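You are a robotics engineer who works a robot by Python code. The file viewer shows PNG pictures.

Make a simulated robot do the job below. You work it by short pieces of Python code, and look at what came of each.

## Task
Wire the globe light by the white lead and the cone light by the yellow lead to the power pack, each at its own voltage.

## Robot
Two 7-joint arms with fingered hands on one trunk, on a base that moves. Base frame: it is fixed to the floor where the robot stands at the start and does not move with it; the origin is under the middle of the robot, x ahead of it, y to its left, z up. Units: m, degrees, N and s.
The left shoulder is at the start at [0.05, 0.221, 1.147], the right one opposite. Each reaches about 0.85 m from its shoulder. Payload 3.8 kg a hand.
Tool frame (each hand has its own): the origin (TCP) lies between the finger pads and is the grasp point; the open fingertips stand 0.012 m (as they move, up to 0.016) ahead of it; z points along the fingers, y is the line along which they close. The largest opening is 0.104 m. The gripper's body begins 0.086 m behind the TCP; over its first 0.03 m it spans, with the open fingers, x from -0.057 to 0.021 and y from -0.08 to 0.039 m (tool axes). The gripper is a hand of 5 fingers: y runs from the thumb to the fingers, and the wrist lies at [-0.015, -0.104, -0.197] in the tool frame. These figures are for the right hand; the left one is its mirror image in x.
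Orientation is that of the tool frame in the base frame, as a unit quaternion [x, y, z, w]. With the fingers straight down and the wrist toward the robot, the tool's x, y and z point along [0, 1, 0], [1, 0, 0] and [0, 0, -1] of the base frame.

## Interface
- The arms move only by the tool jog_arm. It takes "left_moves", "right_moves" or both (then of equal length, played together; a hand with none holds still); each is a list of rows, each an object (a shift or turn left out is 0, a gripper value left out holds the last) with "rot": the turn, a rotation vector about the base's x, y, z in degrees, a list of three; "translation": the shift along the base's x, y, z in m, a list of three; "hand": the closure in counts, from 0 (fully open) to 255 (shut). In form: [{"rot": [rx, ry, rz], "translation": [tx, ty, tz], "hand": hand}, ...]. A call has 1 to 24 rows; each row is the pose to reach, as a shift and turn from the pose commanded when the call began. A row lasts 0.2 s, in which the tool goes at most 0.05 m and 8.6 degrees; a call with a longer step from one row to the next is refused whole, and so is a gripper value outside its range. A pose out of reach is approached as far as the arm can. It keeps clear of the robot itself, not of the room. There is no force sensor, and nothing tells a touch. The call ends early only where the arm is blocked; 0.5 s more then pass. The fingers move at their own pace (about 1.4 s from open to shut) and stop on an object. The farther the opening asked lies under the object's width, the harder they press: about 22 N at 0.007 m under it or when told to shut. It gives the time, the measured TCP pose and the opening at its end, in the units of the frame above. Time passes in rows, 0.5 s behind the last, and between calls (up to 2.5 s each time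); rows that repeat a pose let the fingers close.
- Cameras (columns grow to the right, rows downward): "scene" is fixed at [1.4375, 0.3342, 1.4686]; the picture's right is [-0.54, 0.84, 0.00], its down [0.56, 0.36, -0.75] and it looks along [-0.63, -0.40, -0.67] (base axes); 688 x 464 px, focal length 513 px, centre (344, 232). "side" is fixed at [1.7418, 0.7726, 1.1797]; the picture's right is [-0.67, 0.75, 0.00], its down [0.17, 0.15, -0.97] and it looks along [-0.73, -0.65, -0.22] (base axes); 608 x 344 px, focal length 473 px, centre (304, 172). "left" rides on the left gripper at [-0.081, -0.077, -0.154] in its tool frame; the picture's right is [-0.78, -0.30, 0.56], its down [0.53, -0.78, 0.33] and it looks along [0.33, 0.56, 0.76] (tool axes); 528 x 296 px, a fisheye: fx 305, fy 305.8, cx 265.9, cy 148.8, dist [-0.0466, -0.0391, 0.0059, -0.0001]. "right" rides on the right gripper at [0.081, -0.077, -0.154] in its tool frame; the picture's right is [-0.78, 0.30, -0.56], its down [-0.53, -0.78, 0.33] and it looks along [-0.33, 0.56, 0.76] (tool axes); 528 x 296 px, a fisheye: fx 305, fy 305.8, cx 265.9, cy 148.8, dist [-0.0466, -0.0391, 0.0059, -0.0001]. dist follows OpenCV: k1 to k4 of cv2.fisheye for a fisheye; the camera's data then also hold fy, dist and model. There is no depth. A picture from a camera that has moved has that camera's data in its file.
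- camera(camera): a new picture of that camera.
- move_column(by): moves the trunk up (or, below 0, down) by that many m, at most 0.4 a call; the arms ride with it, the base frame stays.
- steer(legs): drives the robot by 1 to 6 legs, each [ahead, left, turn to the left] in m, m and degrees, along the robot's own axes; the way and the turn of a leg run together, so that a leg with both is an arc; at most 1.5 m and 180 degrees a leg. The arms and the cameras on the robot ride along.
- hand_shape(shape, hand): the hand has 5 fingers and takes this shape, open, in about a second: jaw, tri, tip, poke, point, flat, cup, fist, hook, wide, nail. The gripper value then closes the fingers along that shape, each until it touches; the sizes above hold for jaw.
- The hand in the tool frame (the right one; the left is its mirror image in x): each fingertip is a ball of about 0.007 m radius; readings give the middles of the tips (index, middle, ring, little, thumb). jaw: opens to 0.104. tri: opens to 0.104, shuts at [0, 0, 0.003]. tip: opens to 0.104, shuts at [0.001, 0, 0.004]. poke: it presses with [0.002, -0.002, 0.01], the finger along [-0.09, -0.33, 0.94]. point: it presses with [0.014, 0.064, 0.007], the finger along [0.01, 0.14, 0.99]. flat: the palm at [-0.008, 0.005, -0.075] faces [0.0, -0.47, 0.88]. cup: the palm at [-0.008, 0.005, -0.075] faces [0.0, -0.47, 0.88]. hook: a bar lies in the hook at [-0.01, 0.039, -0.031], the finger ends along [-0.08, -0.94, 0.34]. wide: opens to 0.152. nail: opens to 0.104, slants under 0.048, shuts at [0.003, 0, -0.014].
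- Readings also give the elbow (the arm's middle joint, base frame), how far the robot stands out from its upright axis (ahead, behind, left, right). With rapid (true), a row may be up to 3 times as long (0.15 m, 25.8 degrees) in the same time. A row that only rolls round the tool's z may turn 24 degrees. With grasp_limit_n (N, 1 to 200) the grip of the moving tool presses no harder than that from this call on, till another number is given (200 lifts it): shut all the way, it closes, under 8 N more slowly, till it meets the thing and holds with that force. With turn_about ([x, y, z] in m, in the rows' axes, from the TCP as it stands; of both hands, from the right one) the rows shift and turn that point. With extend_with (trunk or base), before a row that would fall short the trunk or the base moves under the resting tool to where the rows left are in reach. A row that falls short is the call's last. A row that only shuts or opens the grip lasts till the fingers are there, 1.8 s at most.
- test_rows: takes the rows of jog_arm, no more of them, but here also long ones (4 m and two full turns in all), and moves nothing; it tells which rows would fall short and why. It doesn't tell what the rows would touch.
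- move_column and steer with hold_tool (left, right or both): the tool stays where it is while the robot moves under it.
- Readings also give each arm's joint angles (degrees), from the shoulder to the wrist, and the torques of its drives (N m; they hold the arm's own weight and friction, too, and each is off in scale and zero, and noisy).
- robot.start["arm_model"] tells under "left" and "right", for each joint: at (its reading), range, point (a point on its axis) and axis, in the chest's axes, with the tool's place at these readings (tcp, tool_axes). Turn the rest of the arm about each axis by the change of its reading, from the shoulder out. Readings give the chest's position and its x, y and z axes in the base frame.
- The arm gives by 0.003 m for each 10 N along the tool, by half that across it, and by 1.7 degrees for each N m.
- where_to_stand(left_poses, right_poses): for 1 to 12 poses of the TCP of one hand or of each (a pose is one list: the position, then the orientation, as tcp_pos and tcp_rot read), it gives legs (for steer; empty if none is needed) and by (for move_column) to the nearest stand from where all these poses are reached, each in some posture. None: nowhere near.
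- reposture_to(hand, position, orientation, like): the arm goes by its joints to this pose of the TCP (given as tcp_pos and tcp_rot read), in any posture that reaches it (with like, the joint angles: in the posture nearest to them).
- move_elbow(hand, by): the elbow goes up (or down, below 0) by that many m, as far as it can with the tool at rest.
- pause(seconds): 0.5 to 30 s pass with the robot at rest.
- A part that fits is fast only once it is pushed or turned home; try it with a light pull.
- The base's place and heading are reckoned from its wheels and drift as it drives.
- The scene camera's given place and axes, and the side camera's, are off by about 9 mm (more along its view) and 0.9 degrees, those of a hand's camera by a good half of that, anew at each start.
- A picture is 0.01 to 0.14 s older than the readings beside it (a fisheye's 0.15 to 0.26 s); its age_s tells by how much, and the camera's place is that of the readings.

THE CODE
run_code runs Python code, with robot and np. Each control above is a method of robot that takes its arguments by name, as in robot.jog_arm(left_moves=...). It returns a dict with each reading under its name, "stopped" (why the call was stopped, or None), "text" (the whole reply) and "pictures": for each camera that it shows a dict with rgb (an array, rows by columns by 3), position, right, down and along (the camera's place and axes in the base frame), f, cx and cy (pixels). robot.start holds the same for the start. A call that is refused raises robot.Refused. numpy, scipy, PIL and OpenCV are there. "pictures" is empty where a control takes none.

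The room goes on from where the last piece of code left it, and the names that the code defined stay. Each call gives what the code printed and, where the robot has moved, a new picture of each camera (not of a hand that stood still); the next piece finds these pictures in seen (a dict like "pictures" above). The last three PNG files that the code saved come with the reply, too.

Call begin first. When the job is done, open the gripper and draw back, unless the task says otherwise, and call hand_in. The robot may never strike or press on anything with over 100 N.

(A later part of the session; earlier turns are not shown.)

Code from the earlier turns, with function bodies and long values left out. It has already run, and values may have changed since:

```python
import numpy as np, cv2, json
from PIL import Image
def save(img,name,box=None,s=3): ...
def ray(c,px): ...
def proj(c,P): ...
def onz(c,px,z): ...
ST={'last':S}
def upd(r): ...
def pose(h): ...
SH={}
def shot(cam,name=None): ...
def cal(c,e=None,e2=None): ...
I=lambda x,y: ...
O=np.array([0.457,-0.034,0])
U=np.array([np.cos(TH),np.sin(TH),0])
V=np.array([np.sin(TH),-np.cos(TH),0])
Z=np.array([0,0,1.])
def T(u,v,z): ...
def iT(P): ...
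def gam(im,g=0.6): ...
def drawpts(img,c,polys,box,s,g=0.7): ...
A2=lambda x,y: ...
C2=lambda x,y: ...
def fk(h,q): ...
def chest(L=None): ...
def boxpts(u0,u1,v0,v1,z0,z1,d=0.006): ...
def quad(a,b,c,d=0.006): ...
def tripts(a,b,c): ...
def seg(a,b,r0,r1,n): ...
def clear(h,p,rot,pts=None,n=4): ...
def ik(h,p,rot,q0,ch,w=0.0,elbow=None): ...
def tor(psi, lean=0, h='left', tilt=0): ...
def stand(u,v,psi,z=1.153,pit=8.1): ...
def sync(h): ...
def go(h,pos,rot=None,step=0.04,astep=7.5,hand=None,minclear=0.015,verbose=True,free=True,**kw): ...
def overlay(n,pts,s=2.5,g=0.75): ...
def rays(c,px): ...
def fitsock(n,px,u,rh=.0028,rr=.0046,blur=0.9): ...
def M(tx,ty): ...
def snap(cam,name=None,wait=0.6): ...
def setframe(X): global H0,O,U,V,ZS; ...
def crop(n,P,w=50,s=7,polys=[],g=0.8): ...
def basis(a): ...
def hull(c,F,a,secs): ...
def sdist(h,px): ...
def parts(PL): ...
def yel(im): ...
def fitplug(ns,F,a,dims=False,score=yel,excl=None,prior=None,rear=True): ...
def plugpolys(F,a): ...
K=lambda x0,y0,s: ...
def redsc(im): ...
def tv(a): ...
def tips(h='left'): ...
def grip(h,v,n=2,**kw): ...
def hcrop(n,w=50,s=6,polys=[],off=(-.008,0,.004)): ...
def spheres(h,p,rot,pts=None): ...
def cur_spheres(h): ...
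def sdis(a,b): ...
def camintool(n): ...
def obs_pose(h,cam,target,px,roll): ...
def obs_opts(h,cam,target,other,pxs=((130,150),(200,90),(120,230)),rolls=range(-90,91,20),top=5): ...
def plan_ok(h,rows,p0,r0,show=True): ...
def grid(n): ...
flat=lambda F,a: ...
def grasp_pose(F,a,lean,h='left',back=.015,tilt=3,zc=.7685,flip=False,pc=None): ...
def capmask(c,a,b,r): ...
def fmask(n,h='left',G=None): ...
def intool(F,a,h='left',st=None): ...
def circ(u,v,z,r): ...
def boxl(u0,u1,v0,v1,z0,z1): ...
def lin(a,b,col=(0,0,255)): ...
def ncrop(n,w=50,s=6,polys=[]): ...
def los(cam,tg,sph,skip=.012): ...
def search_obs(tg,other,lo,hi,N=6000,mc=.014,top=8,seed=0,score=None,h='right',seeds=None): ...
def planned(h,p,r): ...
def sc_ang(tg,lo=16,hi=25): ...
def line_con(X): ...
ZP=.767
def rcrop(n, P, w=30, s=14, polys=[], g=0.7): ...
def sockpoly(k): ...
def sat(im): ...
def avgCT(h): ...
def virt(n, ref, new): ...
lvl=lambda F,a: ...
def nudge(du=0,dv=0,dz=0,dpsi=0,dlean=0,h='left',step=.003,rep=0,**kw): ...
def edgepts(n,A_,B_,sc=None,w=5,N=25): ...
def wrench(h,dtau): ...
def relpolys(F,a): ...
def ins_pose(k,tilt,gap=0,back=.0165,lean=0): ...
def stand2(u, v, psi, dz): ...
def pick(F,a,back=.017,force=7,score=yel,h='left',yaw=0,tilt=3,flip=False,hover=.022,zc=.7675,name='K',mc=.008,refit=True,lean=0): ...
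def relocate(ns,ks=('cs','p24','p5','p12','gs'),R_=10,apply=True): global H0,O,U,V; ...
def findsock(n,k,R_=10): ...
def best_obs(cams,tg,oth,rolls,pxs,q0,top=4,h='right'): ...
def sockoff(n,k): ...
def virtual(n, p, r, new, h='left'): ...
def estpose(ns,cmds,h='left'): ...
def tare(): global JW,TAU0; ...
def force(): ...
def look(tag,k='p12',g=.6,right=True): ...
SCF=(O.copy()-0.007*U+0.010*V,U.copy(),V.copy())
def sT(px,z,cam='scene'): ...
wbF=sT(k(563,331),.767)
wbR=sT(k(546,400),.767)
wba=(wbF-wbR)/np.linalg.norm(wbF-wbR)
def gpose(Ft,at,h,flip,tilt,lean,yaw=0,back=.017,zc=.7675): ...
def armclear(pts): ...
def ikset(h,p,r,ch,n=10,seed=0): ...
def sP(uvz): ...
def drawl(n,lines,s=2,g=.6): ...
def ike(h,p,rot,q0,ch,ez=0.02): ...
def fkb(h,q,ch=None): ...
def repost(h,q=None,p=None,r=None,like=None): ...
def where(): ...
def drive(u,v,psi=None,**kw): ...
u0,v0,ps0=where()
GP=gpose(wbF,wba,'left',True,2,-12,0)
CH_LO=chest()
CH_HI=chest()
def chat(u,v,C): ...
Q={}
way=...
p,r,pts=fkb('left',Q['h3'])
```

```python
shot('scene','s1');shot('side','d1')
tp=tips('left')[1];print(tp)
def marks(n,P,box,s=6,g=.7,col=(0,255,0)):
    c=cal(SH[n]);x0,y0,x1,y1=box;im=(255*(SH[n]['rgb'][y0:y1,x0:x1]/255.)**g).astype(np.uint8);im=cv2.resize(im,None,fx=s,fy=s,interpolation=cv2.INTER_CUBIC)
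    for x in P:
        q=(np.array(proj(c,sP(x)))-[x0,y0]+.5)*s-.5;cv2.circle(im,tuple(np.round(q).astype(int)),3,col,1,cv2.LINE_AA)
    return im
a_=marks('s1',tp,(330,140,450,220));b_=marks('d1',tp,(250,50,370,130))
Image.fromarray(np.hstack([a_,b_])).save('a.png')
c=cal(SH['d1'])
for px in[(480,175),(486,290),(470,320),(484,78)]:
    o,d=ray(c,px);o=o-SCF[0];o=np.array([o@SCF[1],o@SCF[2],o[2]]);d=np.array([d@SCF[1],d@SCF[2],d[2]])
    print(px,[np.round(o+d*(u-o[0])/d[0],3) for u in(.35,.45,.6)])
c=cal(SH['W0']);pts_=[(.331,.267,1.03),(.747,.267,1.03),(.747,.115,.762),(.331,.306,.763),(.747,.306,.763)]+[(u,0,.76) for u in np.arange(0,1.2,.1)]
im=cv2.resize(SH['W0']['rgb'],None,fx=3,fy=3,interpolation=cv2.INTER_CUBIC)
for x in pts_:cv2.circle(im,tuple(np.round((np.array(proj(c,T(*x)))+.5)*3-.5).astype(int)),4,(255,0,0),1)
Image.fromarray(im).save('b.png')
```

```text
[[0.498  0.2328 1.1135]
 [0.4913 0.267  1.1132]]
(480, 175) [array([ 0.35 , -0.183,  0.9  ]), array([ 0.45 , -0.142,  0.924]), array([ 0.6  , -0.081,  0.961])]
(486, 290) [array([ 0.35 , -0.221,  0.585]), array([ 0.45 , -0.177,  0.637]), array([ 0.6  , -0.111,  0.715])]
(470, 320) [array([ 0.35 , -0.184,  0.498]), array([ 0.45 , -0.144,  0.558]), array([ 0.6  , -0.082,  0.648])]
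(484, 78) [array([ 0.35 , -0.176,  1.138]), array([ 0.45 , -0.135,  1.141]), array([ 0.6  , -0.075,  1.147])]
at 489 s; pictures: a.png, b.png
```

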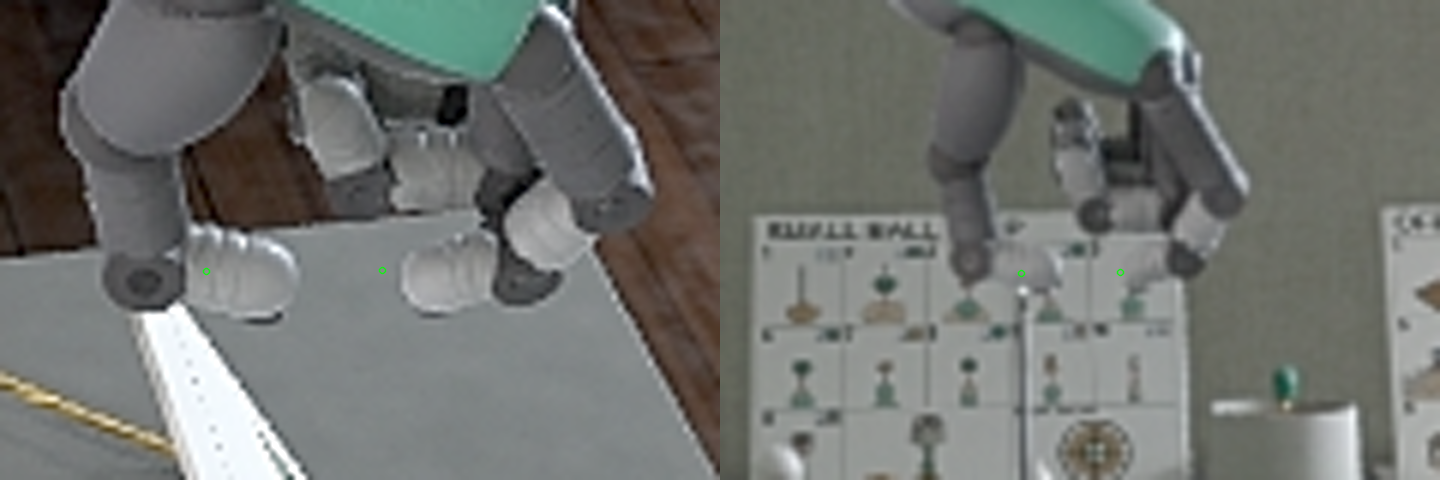

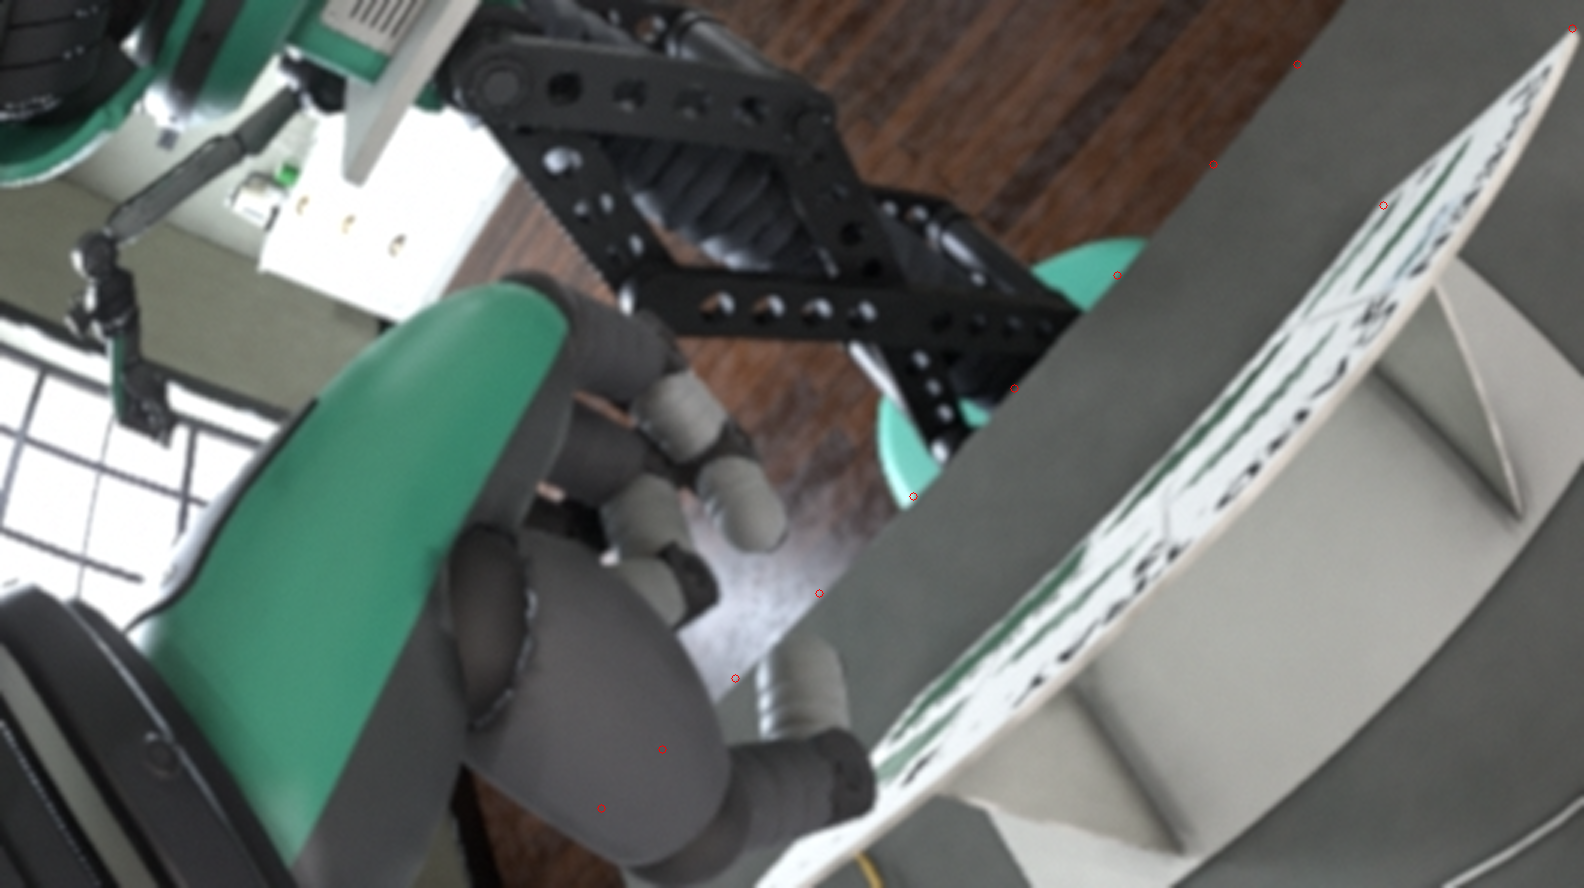

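```python
O=O+0.008*V
drive(.425,-.19)
print(iT(pose('left')[0]))
go('left',T(.50,.38,1.06),tor(165,-10,'left',2),step=.02,astep=4,minclear=.02)
print('elbow',iT(np.array(ST['last']['left_elbow'])))
snap('left','W1');save(SH['W1']['rgb'],'a.png',None,3)
```

```text
[[0.007922728041691723, 0.11651709827095322, 0]] (np.float64(0.42048406397683413), np.float64(-0.1931542310415691), np.float64(-87.78609715122528)) None []
[0.4876 0.3602 1.0985]
left uvz [0.4982 0.3768 1.0599] err [-1.8 -3.2 -0.1] deg 0.09 gap 0.0209 J [-13. 122. -93.  90.   8.  72. -33.]
elbow [0.4078 0.2938 1.5053]
at 493 s; pictures: scene, right, left, side, a.png
```

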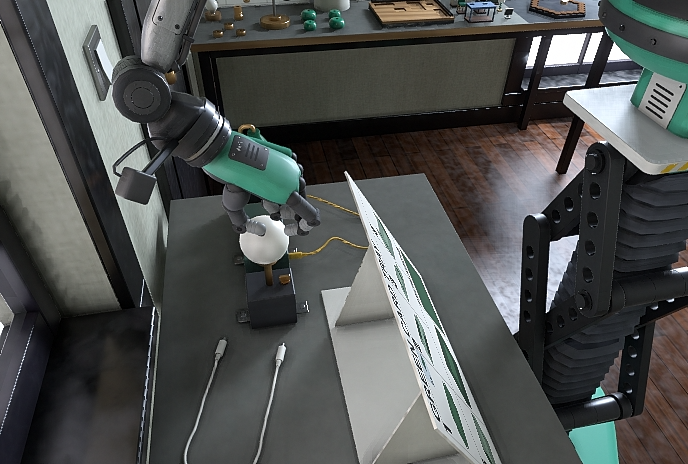

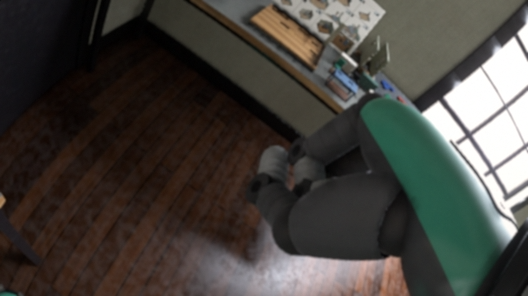

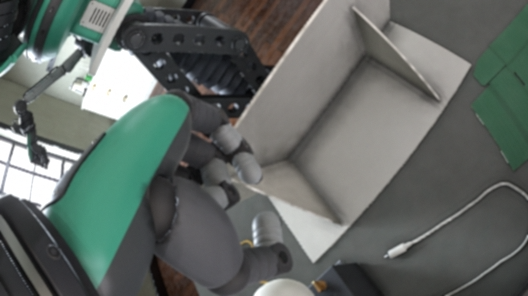

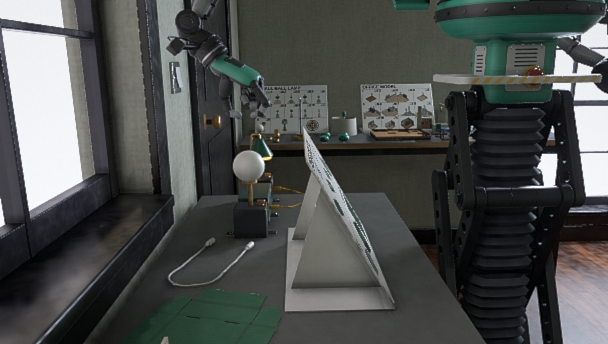

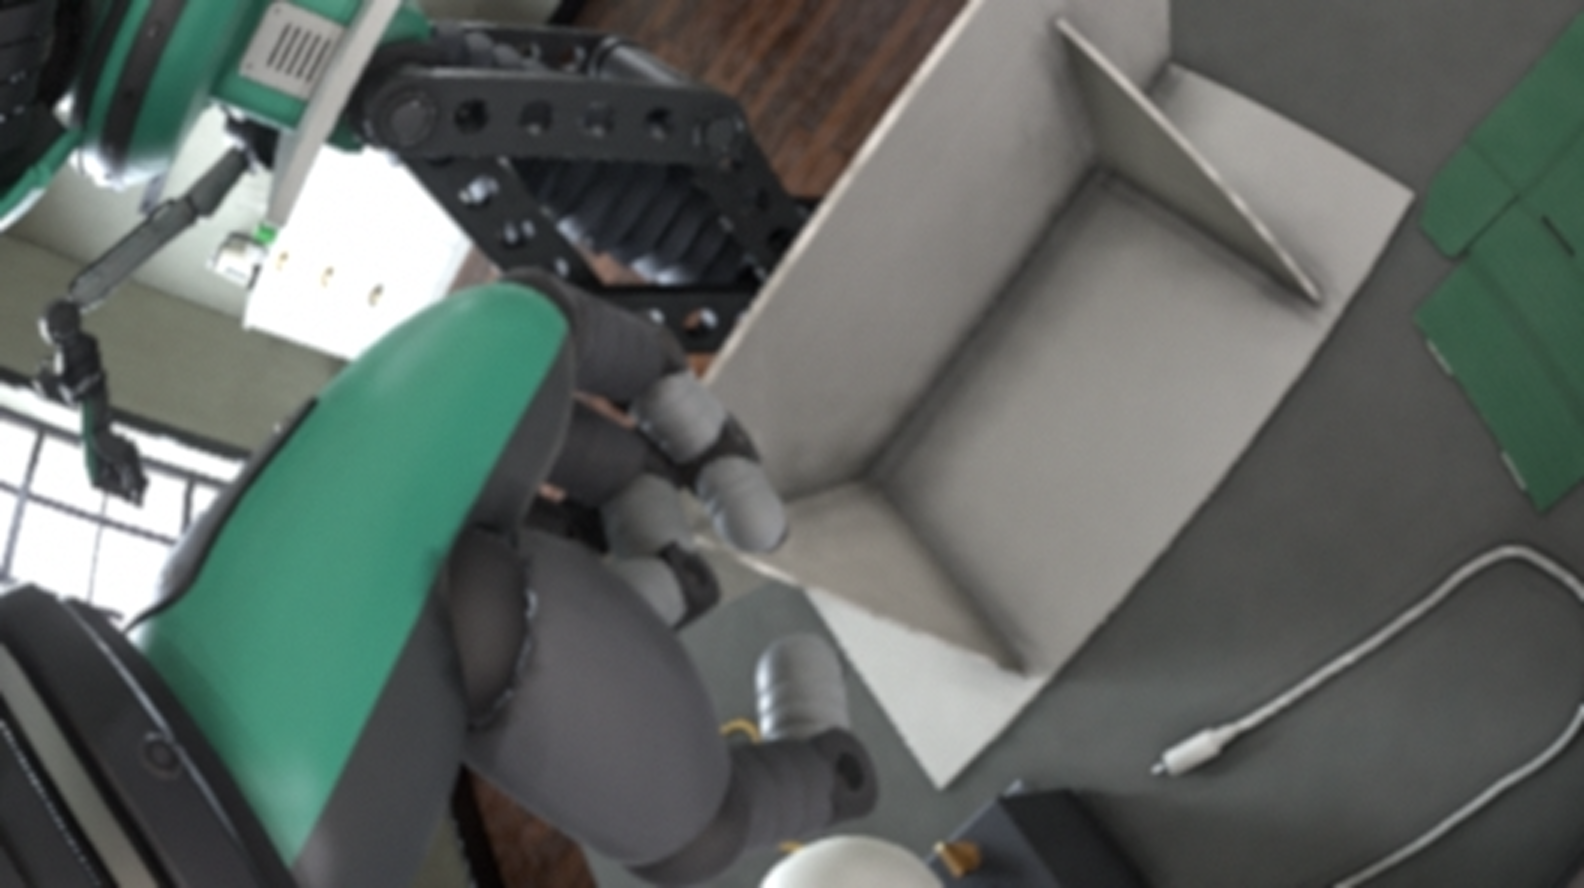

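```python
c=cal(SH['W1']);k3=K(0,0,3)
for nm,px,z in[('plate c',k3(940,788),.763),('plate c2',k3(1412,194),.763),('wb front',k3(1167,764),.767),('wb rear',k3(1218,740),.767),('gbase bottom',k3(1068,790),.76),('gbase top',k3(1000,797),.837)]:
    print(nm,iT(onz(c,px,z)))
print(wbF,wbR)
```

```text
plate c [0.3303 0.2997 0.763 ]
plate c2 [0.7505 0.2988 0.763 ]
wb front [0.4445 0.3839 0.767 ]
wb rear [0.4719 0.3944 0.767 ]
gbase bottom [0.3914 0.3538 0.76  ]
gbase top [0.3958 0.3562 0.837 ]
[0.4444 0.385  0.767 ] [0.4704 0.3935 0.767 ]
at 493 s; pictures: none, as the robot has not moved
```

```python
O=O-0.002*V
def rep(h='left'):
    cp,cM=chest();pts=cp+fk(h,ST['last'][h+'_joint angles'])[2]@cM.T;print('TCP',iT(pose(h)[0]),'elbow',iT(pts[3]),'J',np.round(ST['last'][h+'_joint angles']),[c for c in clear(h,*pose(h),pts,14) if c[2]!='table'][:4])
bri=lambda im:im.astype(float).mean(2)
Fw=T(.4445,.385,ZP);aw=wba[0]*U+wba[1]*V
Fw,aw,_=fitplug(['W1'],Fw,aw,score=bri,prior=flat);print(iT(Fw),tv(aw))
i0=crop('W1',Fw-.01*aw,30,8,plugpolys(Fw,aw))
GP=gpose(iT(Fw),tv(aw),'left',True,2,-12,0)
go('left',T(.49,.385,.99),GP[1],step=.02,astep=4,minclear=.02);rep()
r=upd(robot.move_column(by=-0.135));sync('left');sync('right');rep()
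snap('left','W2')
Fw,aw,_=fitplug(['W1','W2'],Fw,aw,score=bri,prior=flat);print(iT(Fw),tv(aw))
i1=crop('W2',Fw-.01*aw,30,8,plugpolys(Fw,aw))
Image.fromarray(np.hstack([i0,i1])).save('a.png')
```

```text
[0.4457 0.3854 0.767 ] [-0.9453 -0.3263 -0.    ]
W1 box 365 221 s 8
left uvz [0.4902 0.3862 0.9898] err [ 0.2  1.2 -0.2] deg 0.35 gap 0.0209 J [-12. 110. -90.  82.   5.  69. -33.]
TCP [0.4902 0.3862 0.9898] elbow [0.4185 0.3194 1.4514] J [-12. 110. -90.  82.   5.  69. -33.] [(0.039, 'wrist', 'wall'), (0.059, 'fore', 'wall'), (0.07, 'curl', 'board'), (0.073, 'flange', 'wall')]
TCP [0.4903 0.3821 0.8568] elbow [0.4069 0.318  1.3164] J [ -6. 111. -94.  82.   5.  69. -35.] [(0.043, 'wrist', 'wall'), (0.048, 'palm', 'globe'), (0.052, 'curl', 'globe'), (0.055, 'flange', 'globe')]
[0.445 0.385 0.767] [-0.947  -0.3214 -0.0001]
W2 box 295 218 s 8
at 497 s; pictures: scene, right, left, side, a.png
```

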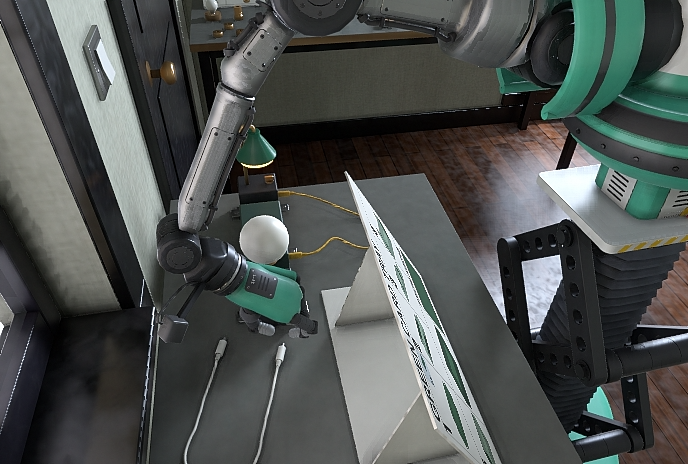

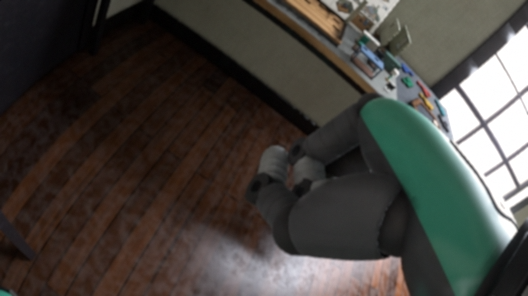

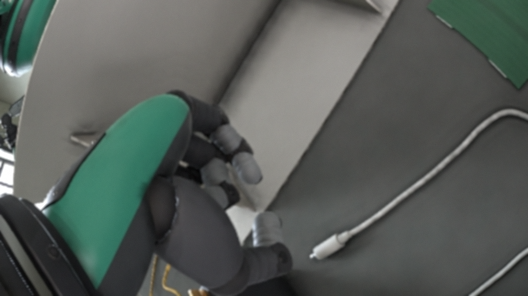

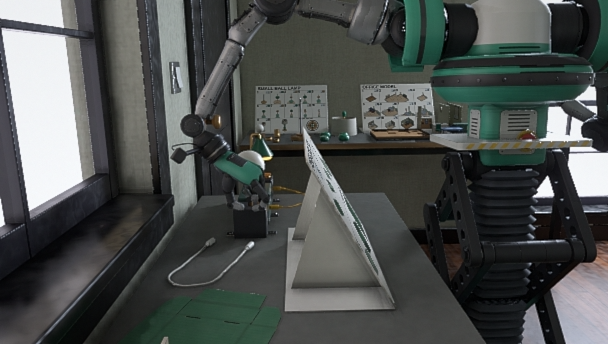

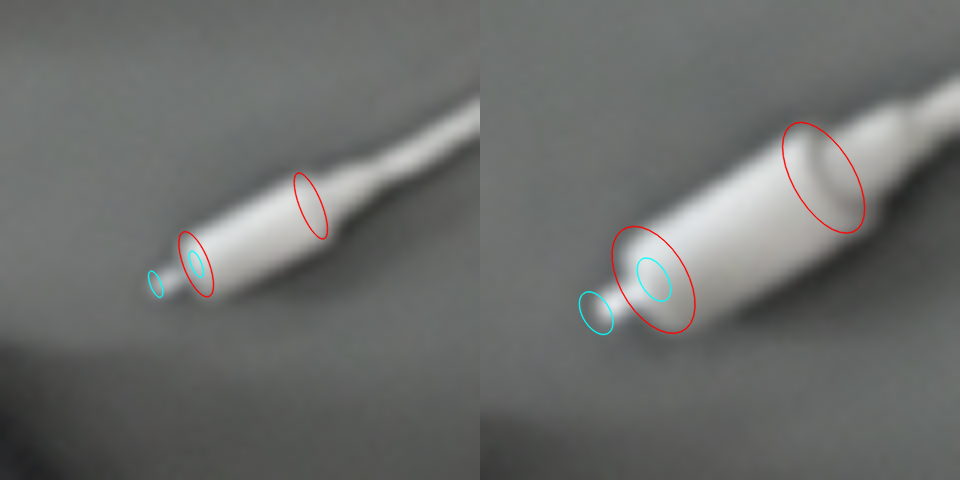

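```python
def bri2(im):
    f=im.astype(float).mean(2);return f
GP=gpose(iT(Fw),tv(aw),'left',True,2,-10,0)
print([c for c in clear('left',*GP,None,12) if c[2]!='table'][:4])
go('left',GP[0]+.05*Z+.01*U,GP[1],step=.015,astep=4,hand=196,minclear=.012);rep();snap('left','W3')
go('left',GP[0]+.022*Z,GP[1],step=.01,astep=4,minclear=.01);rep();snap('left','W4')
F2,a2,_=fitplug(['W2','W3','W4'],Fw,aw,score=bri,prior=flat,excl={n:fmask(n) for n in('W3','W4')});print(iT(F2),tv(a2))
Image.fromarray(np.hstack([crop(n,F2-.01*a2,40,7,plugpolys(F2,a2)) for n in('W3','W4')])).save('a.png')
```

```text
[(0.018, 'curl', 'gbase'), (0.022, 'palm', 'gbase'), (0.029, 'flange', 'globe'), (0.03, 'flange', 'gbase')]
left uvz [0.4658 0.3899 0.8016] err [-1.1  1.9 -1. ] deg 0.17 gap 0.0237 J [ -6. 102. -87.  74.  -0.  67. -26.]
TCP [0.4658 0.3899 0.8016] elbow [0.4106 0.3268 1.2705] J [ -6. 102. -87.  74.  -0.  67. -26.] [(0.022, 'palm', 'globe'), (0.024, 'flange', 'globe'), (0.029, 'curl', 'gbase'), (0.029, 'wrist', 'wall')]
left uvz [0.4555 0.389  0.773 ] err [-1.4  1.1 -1.6] deg 0.15 gap 0.0237 J [ -6.  97. -85.  70.  -2.  67. -24.]
TCP [0.4555 0.389  0.773 ] elbow [0.4139 0.328  1.2448] J [ -6.  97. -85.  70.  -2.  67. -24.] [(0.017, 'curl', 'gbase'), (0.022, 'flange', 'globe'), (0.025, 'palm', 'gbase'), (0.026, 'palm', 'globe')]
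[0.4438 0.3839 0.7648] [-0.9549 -0.2968 -0.0002]
W3 box 252 182 s 7
W4 box 234 168 s 7
at 501 s; pictures: scene, left, side, a.png
```

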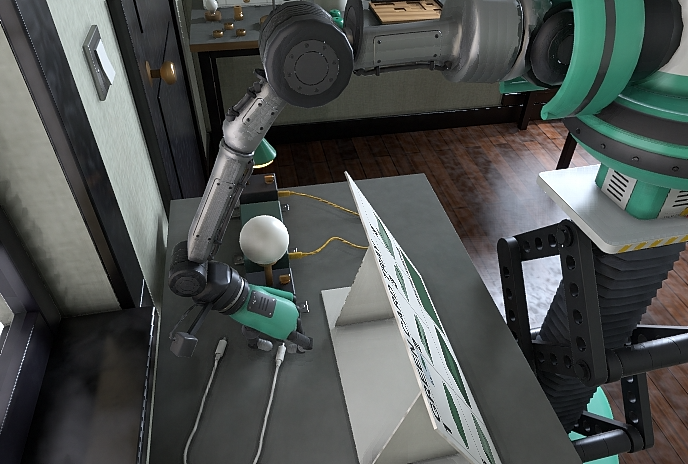

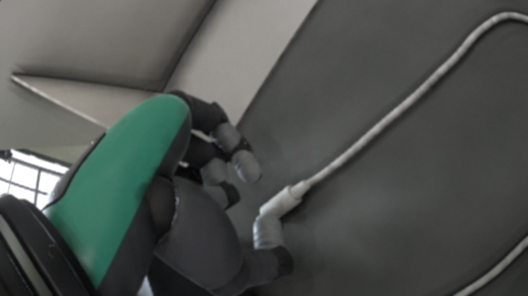

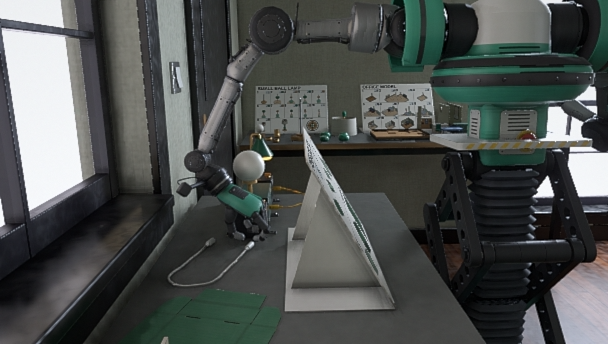

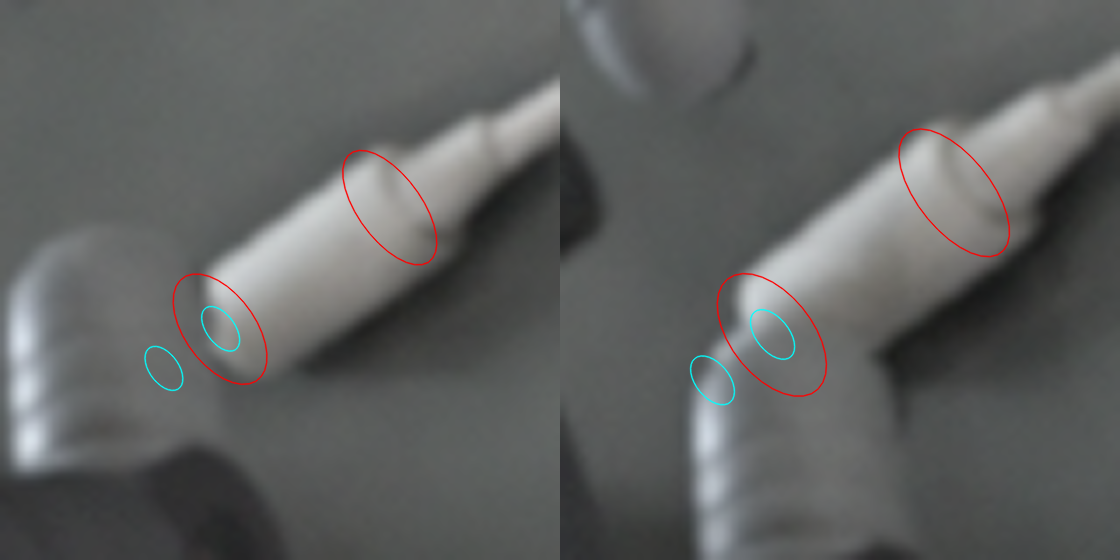

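```python
s3=onz(cal(SH['W3']),K(252,182,7)(490,142),ZP);s4=onz(cal(SH['W4']),K(234,168,7)(505,120),ZP)
print(iT(s3),iT(s4),iT(Fw-.034*aw))
Fw2=(s3+s4)/2+.034*aw;print(iT(Fw2))
assert np.linalg.norm(Fw2-Fw)<.004
Fw=(Fw2*2+Fw)/3
GP=gpose(iT(Fw),tv(aw),'left',True,2,-10,0);gp,gr=GP
go('left',gp+[0,0,.012],gr,step=.01,minclear=None,verbose=False)
go('left',gp+[0,0,.003],gr,step=.004,minclear=None)
snap('left','W5');tare()
go('left',gp+[0,0,-.0005],gr,step=.002,minclear=None,free=False);print(tips('left')[1].ravel());snap('left','W6');print(force())
r=upd(robot.jog_arm(left_moves=[{'hand':255}]*2,grasp_limit_n=5));snap('left','W7');print(ST['last']['left_finger_gap'],tips('left'))
save(np.hstack([ncrop(n) for n in('W5','W6','W7')]),'b.png',None,1)
```

```text
[0.4809 0.3973 0.767 ] [0.4806 0.398  0.767 ] [0.4772 0.396  0.767 ]
[0.4486 0.3867 0.767 ]
left uvz [0.4585 0.3889 0.7543] err [-0.7 -0.2 -1.3] deg 0.15 gap 0.0237 J [ -6.  93. -85.  66.  -3.  67. -24.]
left uvz [0.4605 0.3895 0.7548] err [1.3 0.4 2.7] deg 0.16 gap 0.0238 J [ -6.  93. -85.  66.  -3.  67. -24.]
[0.4709 0.373  0.769  0.4586 0.4102 0.7686]
[ 0.5  0.5 -3.3]
0.0088 (array([[-0.0038,  0.01  , -0.0133],
       [-0.003 , -0.0126, -0.0166]]), array([[0.47  , 0.3823, 0.7657],
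       [0.4623, 0.4037, 0.7682]]))
W5 box 220 143 s 6
W6 box 218 141 s 6
W7 box 221 141 s 6
at 506 s; pictures: scene, left, side, b.png
```

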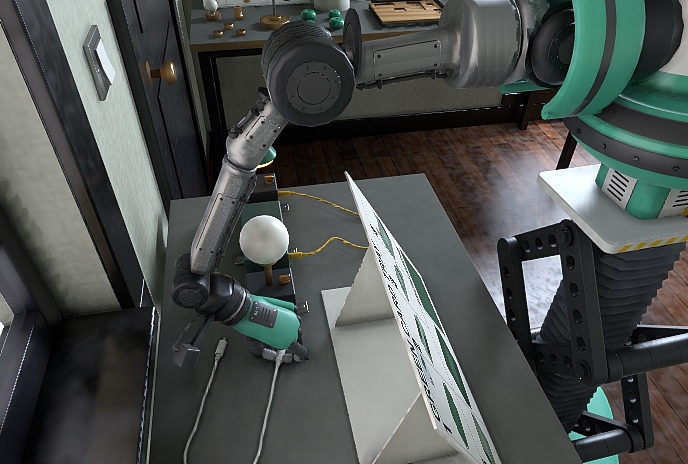

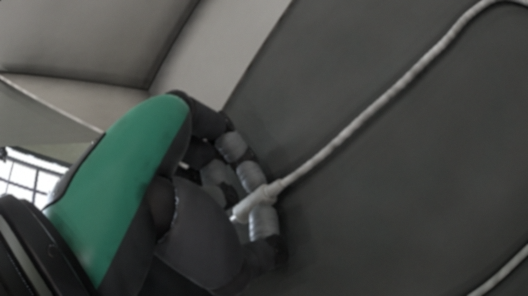

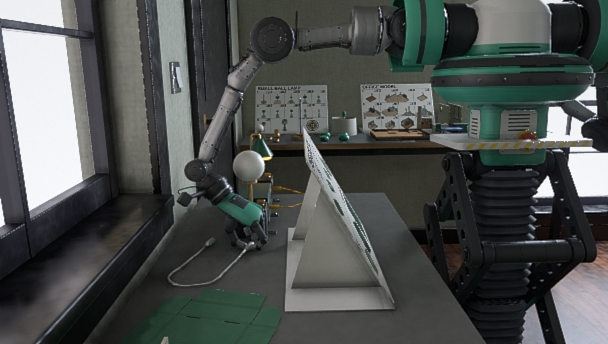

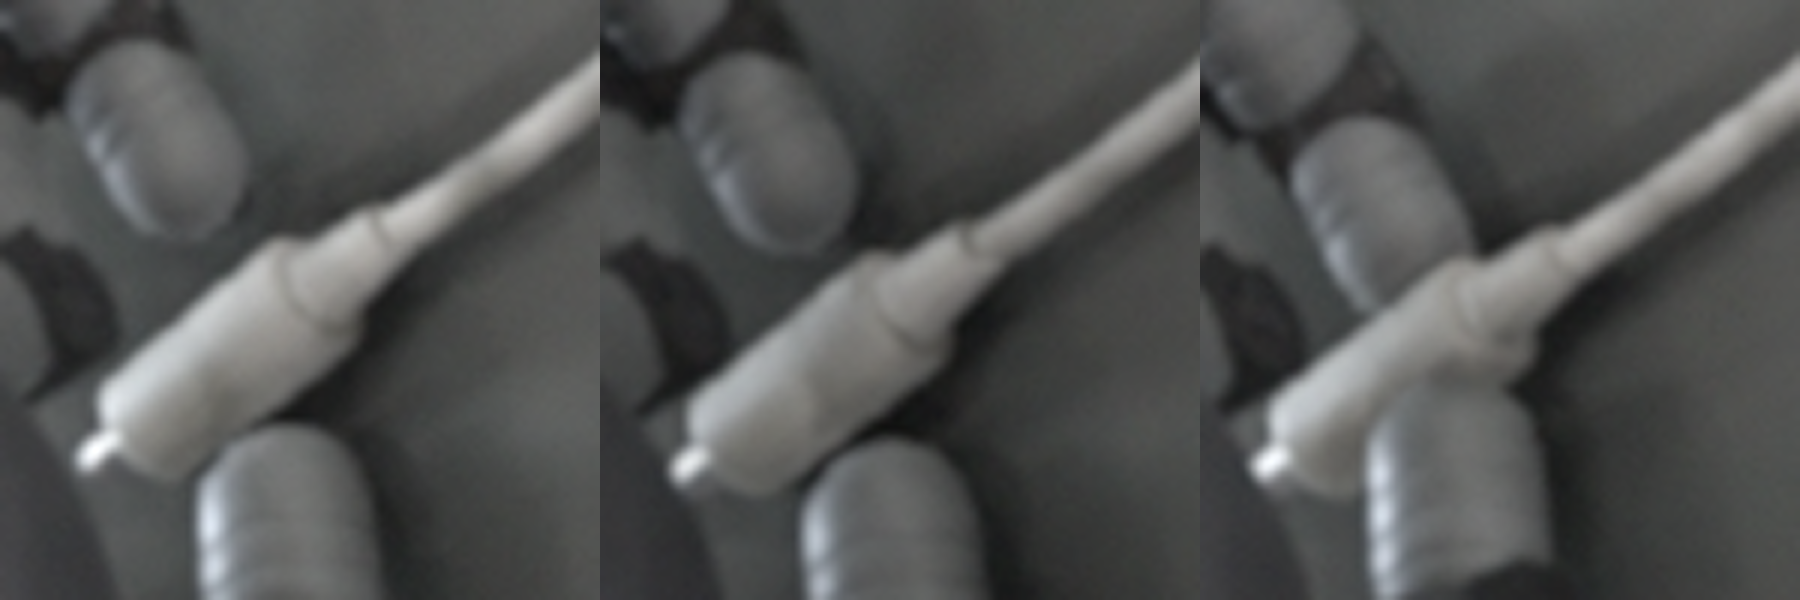

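```python
go('left',gp+[0,0,.012],gr,step=.004,minclear=None,verbose=False)
r=upd(robot.jog_arm(left_moves=[{'hand':255}]*2,grasp_limit_n=7));snap('left','W8');print(ST['last']['left_finger_gap'],tips('left')[0].ravel())
go('left',gp+.05*Z+.02*U,gr,step=.008,minclear=.01);snap('left','W9');print(ST['last']['left_finger_gap'],tips('left')[0].ravel())
save(np.hstack([ncrop(n) for n in('W8','W9')]),'b.png',None,1)
```

```text
0.0073 [-0.0035  0.0105 -0.0134 -0.0026 -0.0134 -0.0147]
left uvz [0.4789 0.3897 0.8033] err [-0.3  0.6  0.7] deg 0.09 gap 0.0081 J [ -7. 102. -89.  74.   2.  67. -29.]
0.0081 [-0.004   0.0099 -0.0141 -0.0013 -0.0143 -0.0153]
W8 box 214 143 s 6
W9 box 220 142 s 6
at 510 s; pictures: scene, left, side, b.png
```

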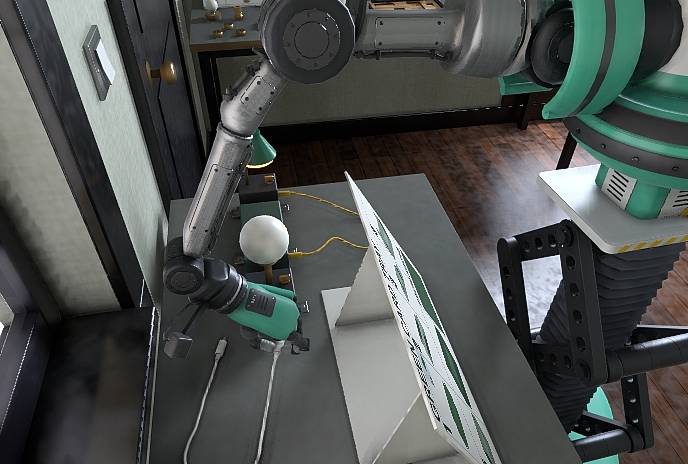

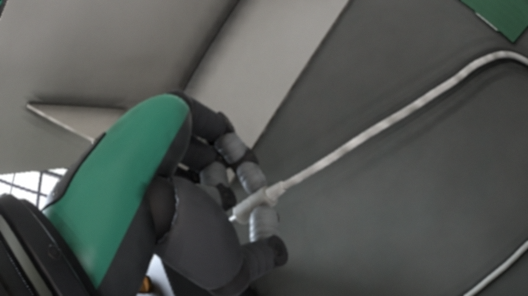

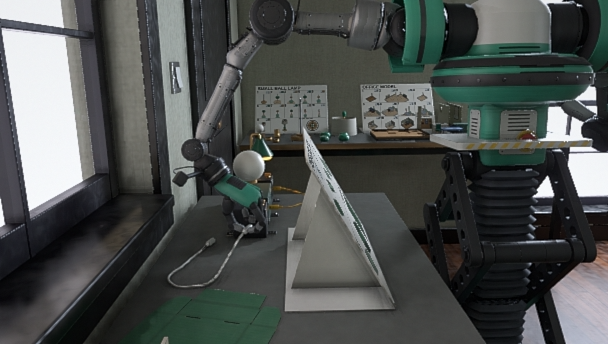

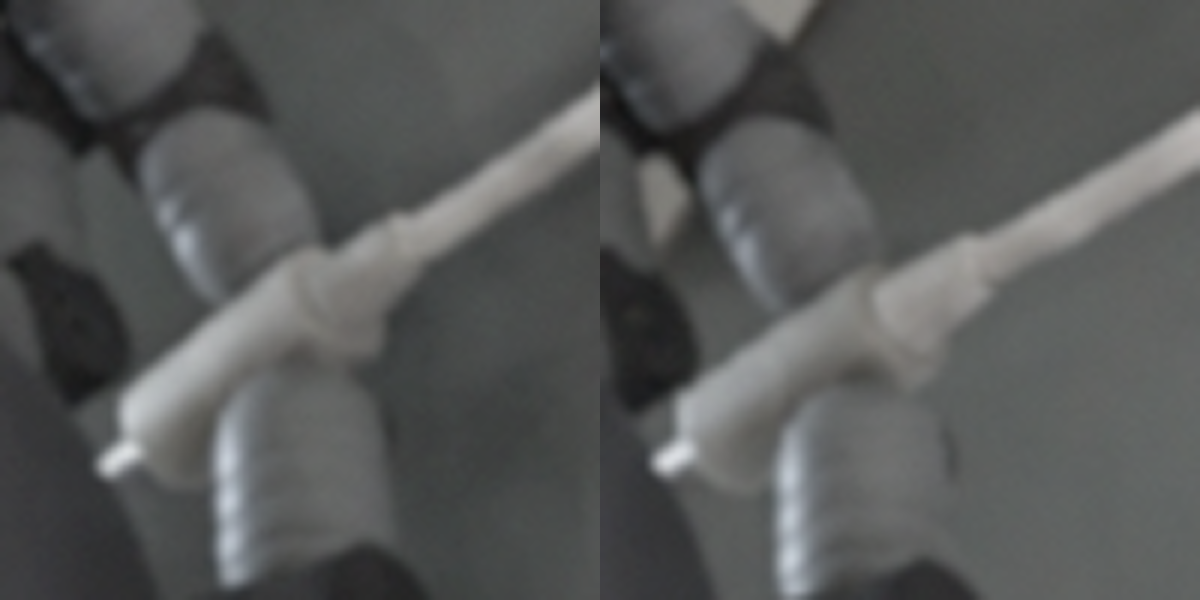

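```python
go('left',T(.51,.375,.87),gr,step=.01,minclear=.015);snap('left','W10');rep()
r=upd(robot.move_column(by=0.065));sync('left');sync('right');print(r.get('stopped'));snap('left','W11');rep();print(ST['last']['left_finger_gap'])
r=upd(robot.move_column(by=0.07));sync('left');sync('right');print(r.get('stopped'));snap('left','W12');rep();print(ST['last']['left_finger_gap'])
save(np.hstack([ncrop(n) for n in('W10','W11','W12')]),'b.png',None,1)
```

```text
left uvz [0.511  0.3752 0.8698] err [ 1.   0.2 -0.2] deg 0.26 gap 0.0081 J [ -8. 113. -96.  86.   6.  68. -37.]
TCP [0.5105 0.3759 0.8697] elbow [0.4023 0.3145 1.3268] J [ -8. 113. -96.  86.   6.  68. -37.] [(0.056, 'wrist', 'wall'), (0.067, 'palm', 'globe'), (0.068, 'curl', 'globe'), (0.072, 'flange', 'globe')]
None
TCP [0.5114 0.3755 0.9356] elbow [0.4206 0.3137 1.3991] J [ -6. 114. -96.  86.   2.  67. -33.] [(0.059, 'wrist', 'wall'), (0.071, 'curl', 'board'), (0.071, 'palm', 'board'), (0.076, 'curl', 'globe')]
0.0079
None
TCP [0.5105 0.3754 1.0038] elbow [0.4291 0.3124 1.4718] J [ -4. 114. -96.  86.   1.  66. -32.] [(0.058, 'wrist', 'wall'), (0.061, 'curl', 'board'), (0.073, 'idx', 'board'), (0.078, 'fore', 'wall')]
0.0079
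W10 box 219 142 s 6
W11 box 217 140 s 6
W12 box 219 142 s 6
at 517 s; pictures: scene, right, left, side, b.png
```

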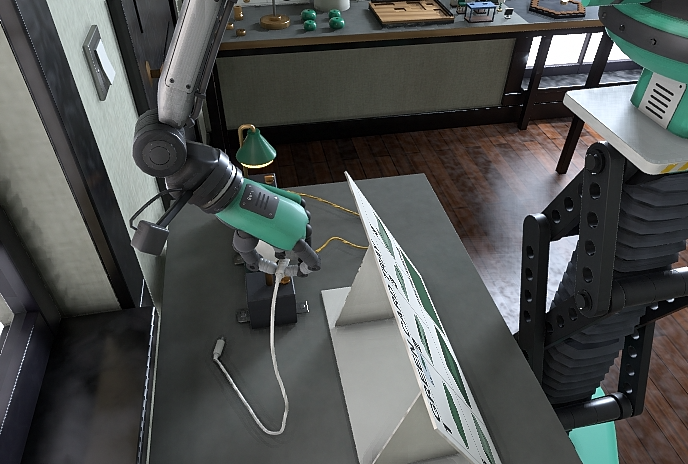

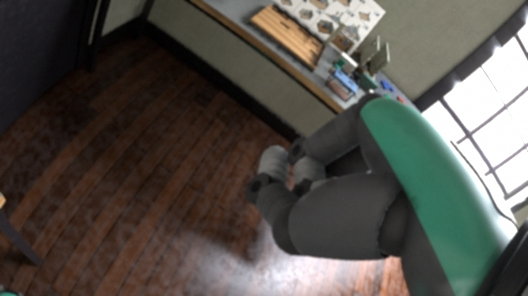

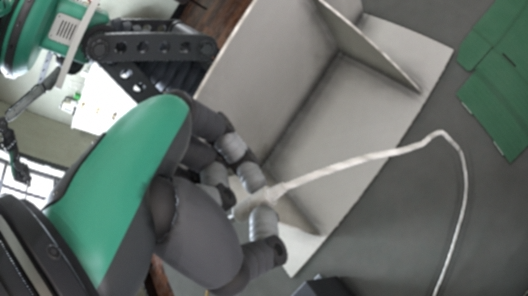

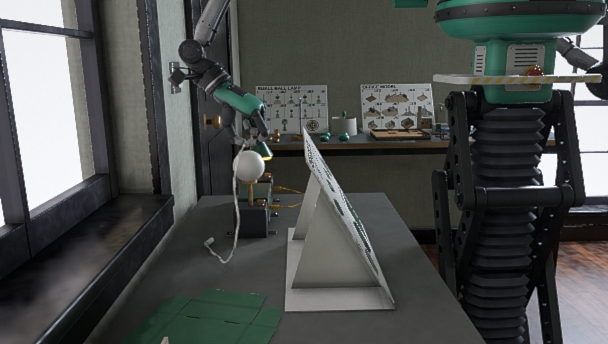

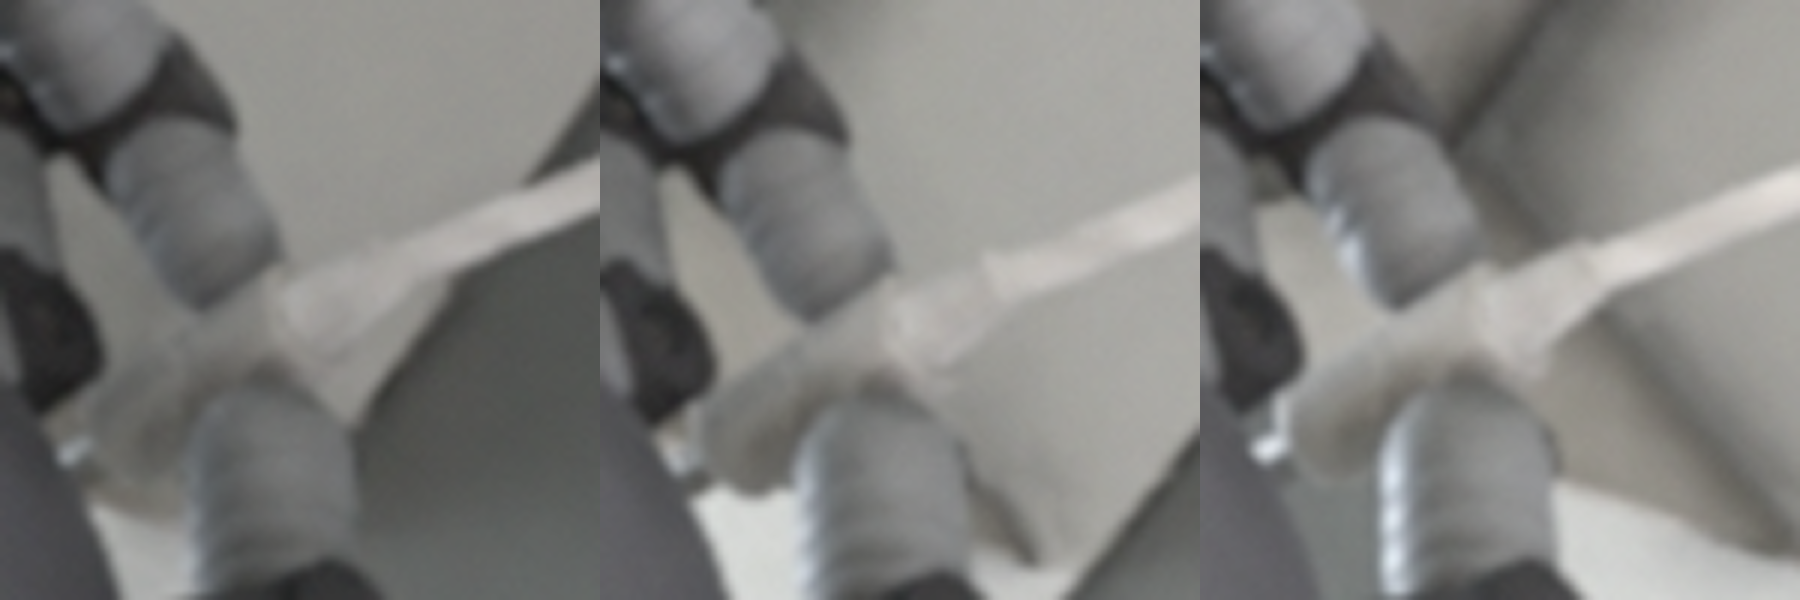

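```python
go('left',T(.51,.36,1.10),tor(168,-10,'left',4),step=.012,astep=3,minclear=.015);snap('left','W13');rep();shot('scene','s2')
go('left',T(.49,.345,1.16),tor(172,-10,'left',10),step=.01,astep=3,minclear=.015);snap('left','W14');rep();print(ST['last']['left_finger_gap'])
save(np.hstack([ncrop(n) for n in('W13','W14')]),'b.png',None,1)
```

```text
left uvz [0.5091 0.3607 1.1009] err [-0.9  0.7  0.9] deg 0.34 gap 0.0063 J [ -5. 129. -99.  95.   3.  76. -30.]
TCP [0.51   0.3614 1.1013] elbow [0.4224 0.28   1.54  ] J [ -5. 129. -99.  95.   3.  76. -30.] [(0.067, 'wrist', 'wall'), (0.088, 'fore', 'wall'), (0.1, 'flange', 'wall'), (0.106, 'idx', 'board')]
left uvz [0.4904 0.345  1.1616] err [ 0.4 -0.   1.6] deg 0.61 gap 0.0067 J [ -7. 136. -97.  97.   3.  87. -26.]
TCP [0.4903 0.345  1.1621] elbow [0.4118 0.258  1.5692] J [ -7. 136. -97.  97.   3.  87. -26.] [(0.057, 'wrist', 'wall'), (0.078, 'fore', 'wall'), (0.094, 'flange', 'wall'), (0.138, 'cam', 'wall')]
0.0067
W13 box 220 143 s 6
W14 box 222 142 s 6
at 523 s; pictures: scene, left, side, b.png
```

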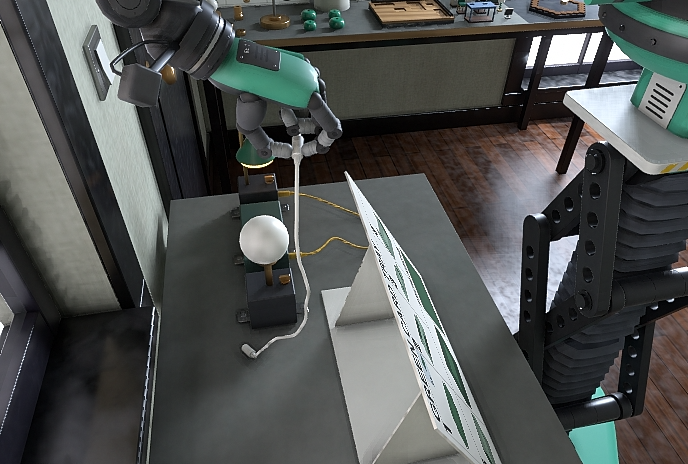

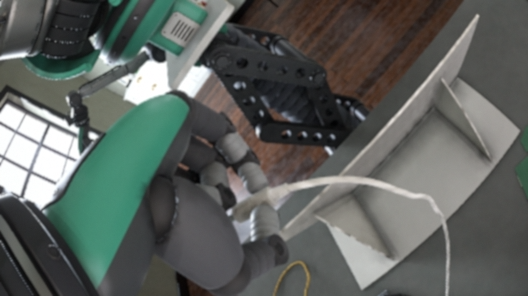

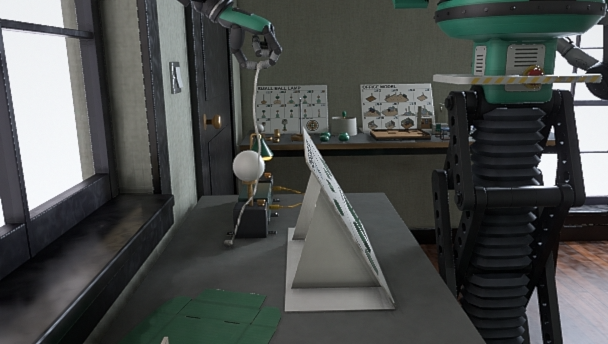

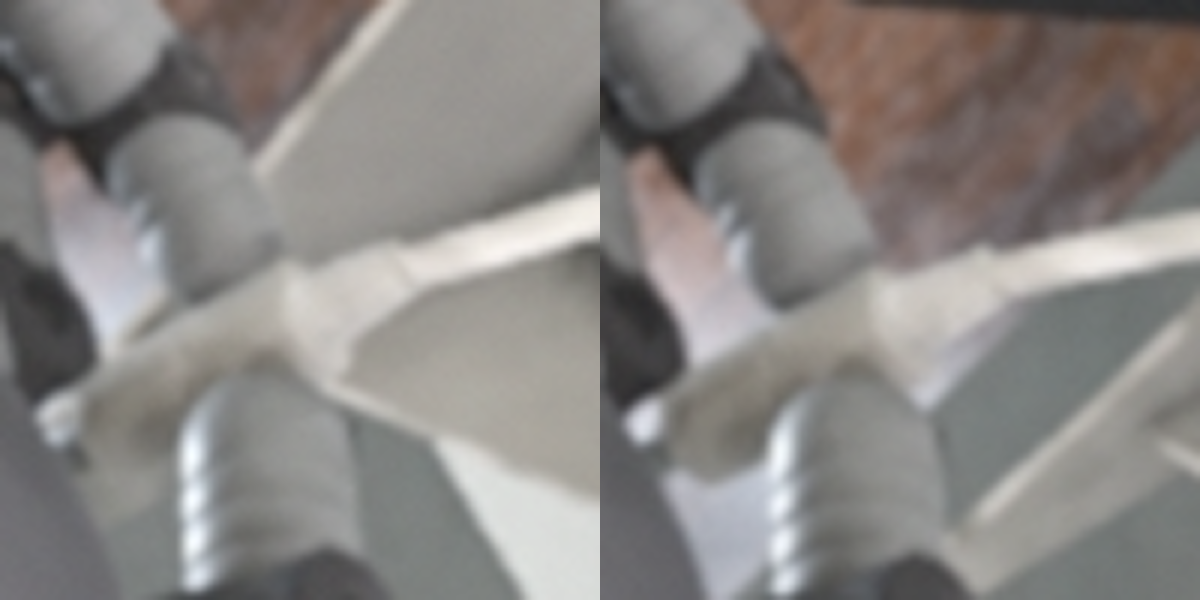

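```python
q0=np.array(ST['last']['left_joint angles']);ch=chest()
for psi in(172,190):
 for lean in(-25,-40):
  for tilt in(0,10,20):
    row=[]
    q=q0
    for P_ in[(.49,.335,1.25),(.38,.33,1.25),(.27,.33,1.25)]:
        q,e,pts,m=ike('left',T(*P_),tor(psi,lean,'left',tilt),q,ch,0)
        row.append((round(e),round(m),np.round(q).astype(int).tolist()))
    print(psi,lean,tilt,row)
```

```text
172 -25 0 [(0, 6, [-34, 141, -109, 102, 30, 103, -66]), (32, 2, [-53, 145, -97, 102, 45, 113, -63]), (0, 12, [60, 135, -73, 105, -28, 89, 38])]
172 -25 10 [(0, 8, [-25, 139, -106, 96, 19, 106, -57]), (16, 2, [-44, 145, -92, 97, 34, 113, -54]), (0, 13, [36, 134, -70, 97, -11, 94, 22])]
172 -25 20 [(0, 5, [-14, 136, -102, 90, 7, 110, -48]), (0, 8, [26, 139, -84, 94, -7, 107, -1]), (0, 11, [32, 127, -69, 89, -7, 104, 21])]
172 -40 0 [(0, 8, [-16, 138, -115, 97, 26, 107, -68]), (4, 2, [-42, 145, -98, 105, 43, 113, -68]), (0, 7, [67, 140, -81, 106, -23, 86, 25])]
172 -40 10 [(0, 5, [-6, 137, -112, 91, 15, 110, -60]), (0, 2, [6, 145, -93, 99, 13, 102, -33]), (0, 12, [45, 135, -78, 98, -7, 93, 10])]
172 -40 20 [(6, 2, [11, 137, -108, 87, 0, 113, -46]), (0, 6, [24, 139, -90, 92, 0, 109, -19]), (0, 12, [42, 128, -77, 90, -5, 103, 9])]
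190 -25 0 [(0, 6, [-30, 141, -115, 105, 38, 105, -54]), (30, 2, [-50, 145, -100, 108, 52, 113, -51]), (0, 7, [75, 140, -78, 112, -35, 82, 58])]
190 -25 10 [(0, 8, [-17, 139, -113, 98, 26, 107, -45]), (11, 2, [-41, 145, -97, 103, 43, 113, -43]), (0, 8, [53, 139, -77, 104, -14, 83, 39])]
190 -25 20 [(0, 4, [-1, 138, -111, 91, 14, 111, -33]), (0, 2, [21, 145, -92, 98, 8, 101, 0]), (0, 15, [61, 132, -81, 97, -14, 94, 41])]
190 -40 0 [(0, 8, [-14, 139, -122, 103, 36, 107, -60]), (7, 2, [-41, 145, -103, 112, 53, 113, -59]), (2, 2, [130, 145, -90, 115, -60, 102, 69])]
190 -40 10 [(0, 6, [-2, 138, -119, 96, 25, 109, -51]), (0, 2, [-20, 145, -101, 106, 39, 107, -46]), (0, 5, [79, 142, -86, 108, -24, 84, 38])]
190 -40 20 [(0, 2, [14, 138, -117, 89, 13, 113, -39]), (0, 4, [10, 143, -98, 98, 20, 104, -25]), (0, 10, [50, 137, -85, 99, -1, 89, 16])]
at 523 s; pictures: none, as the robot has not moved
```

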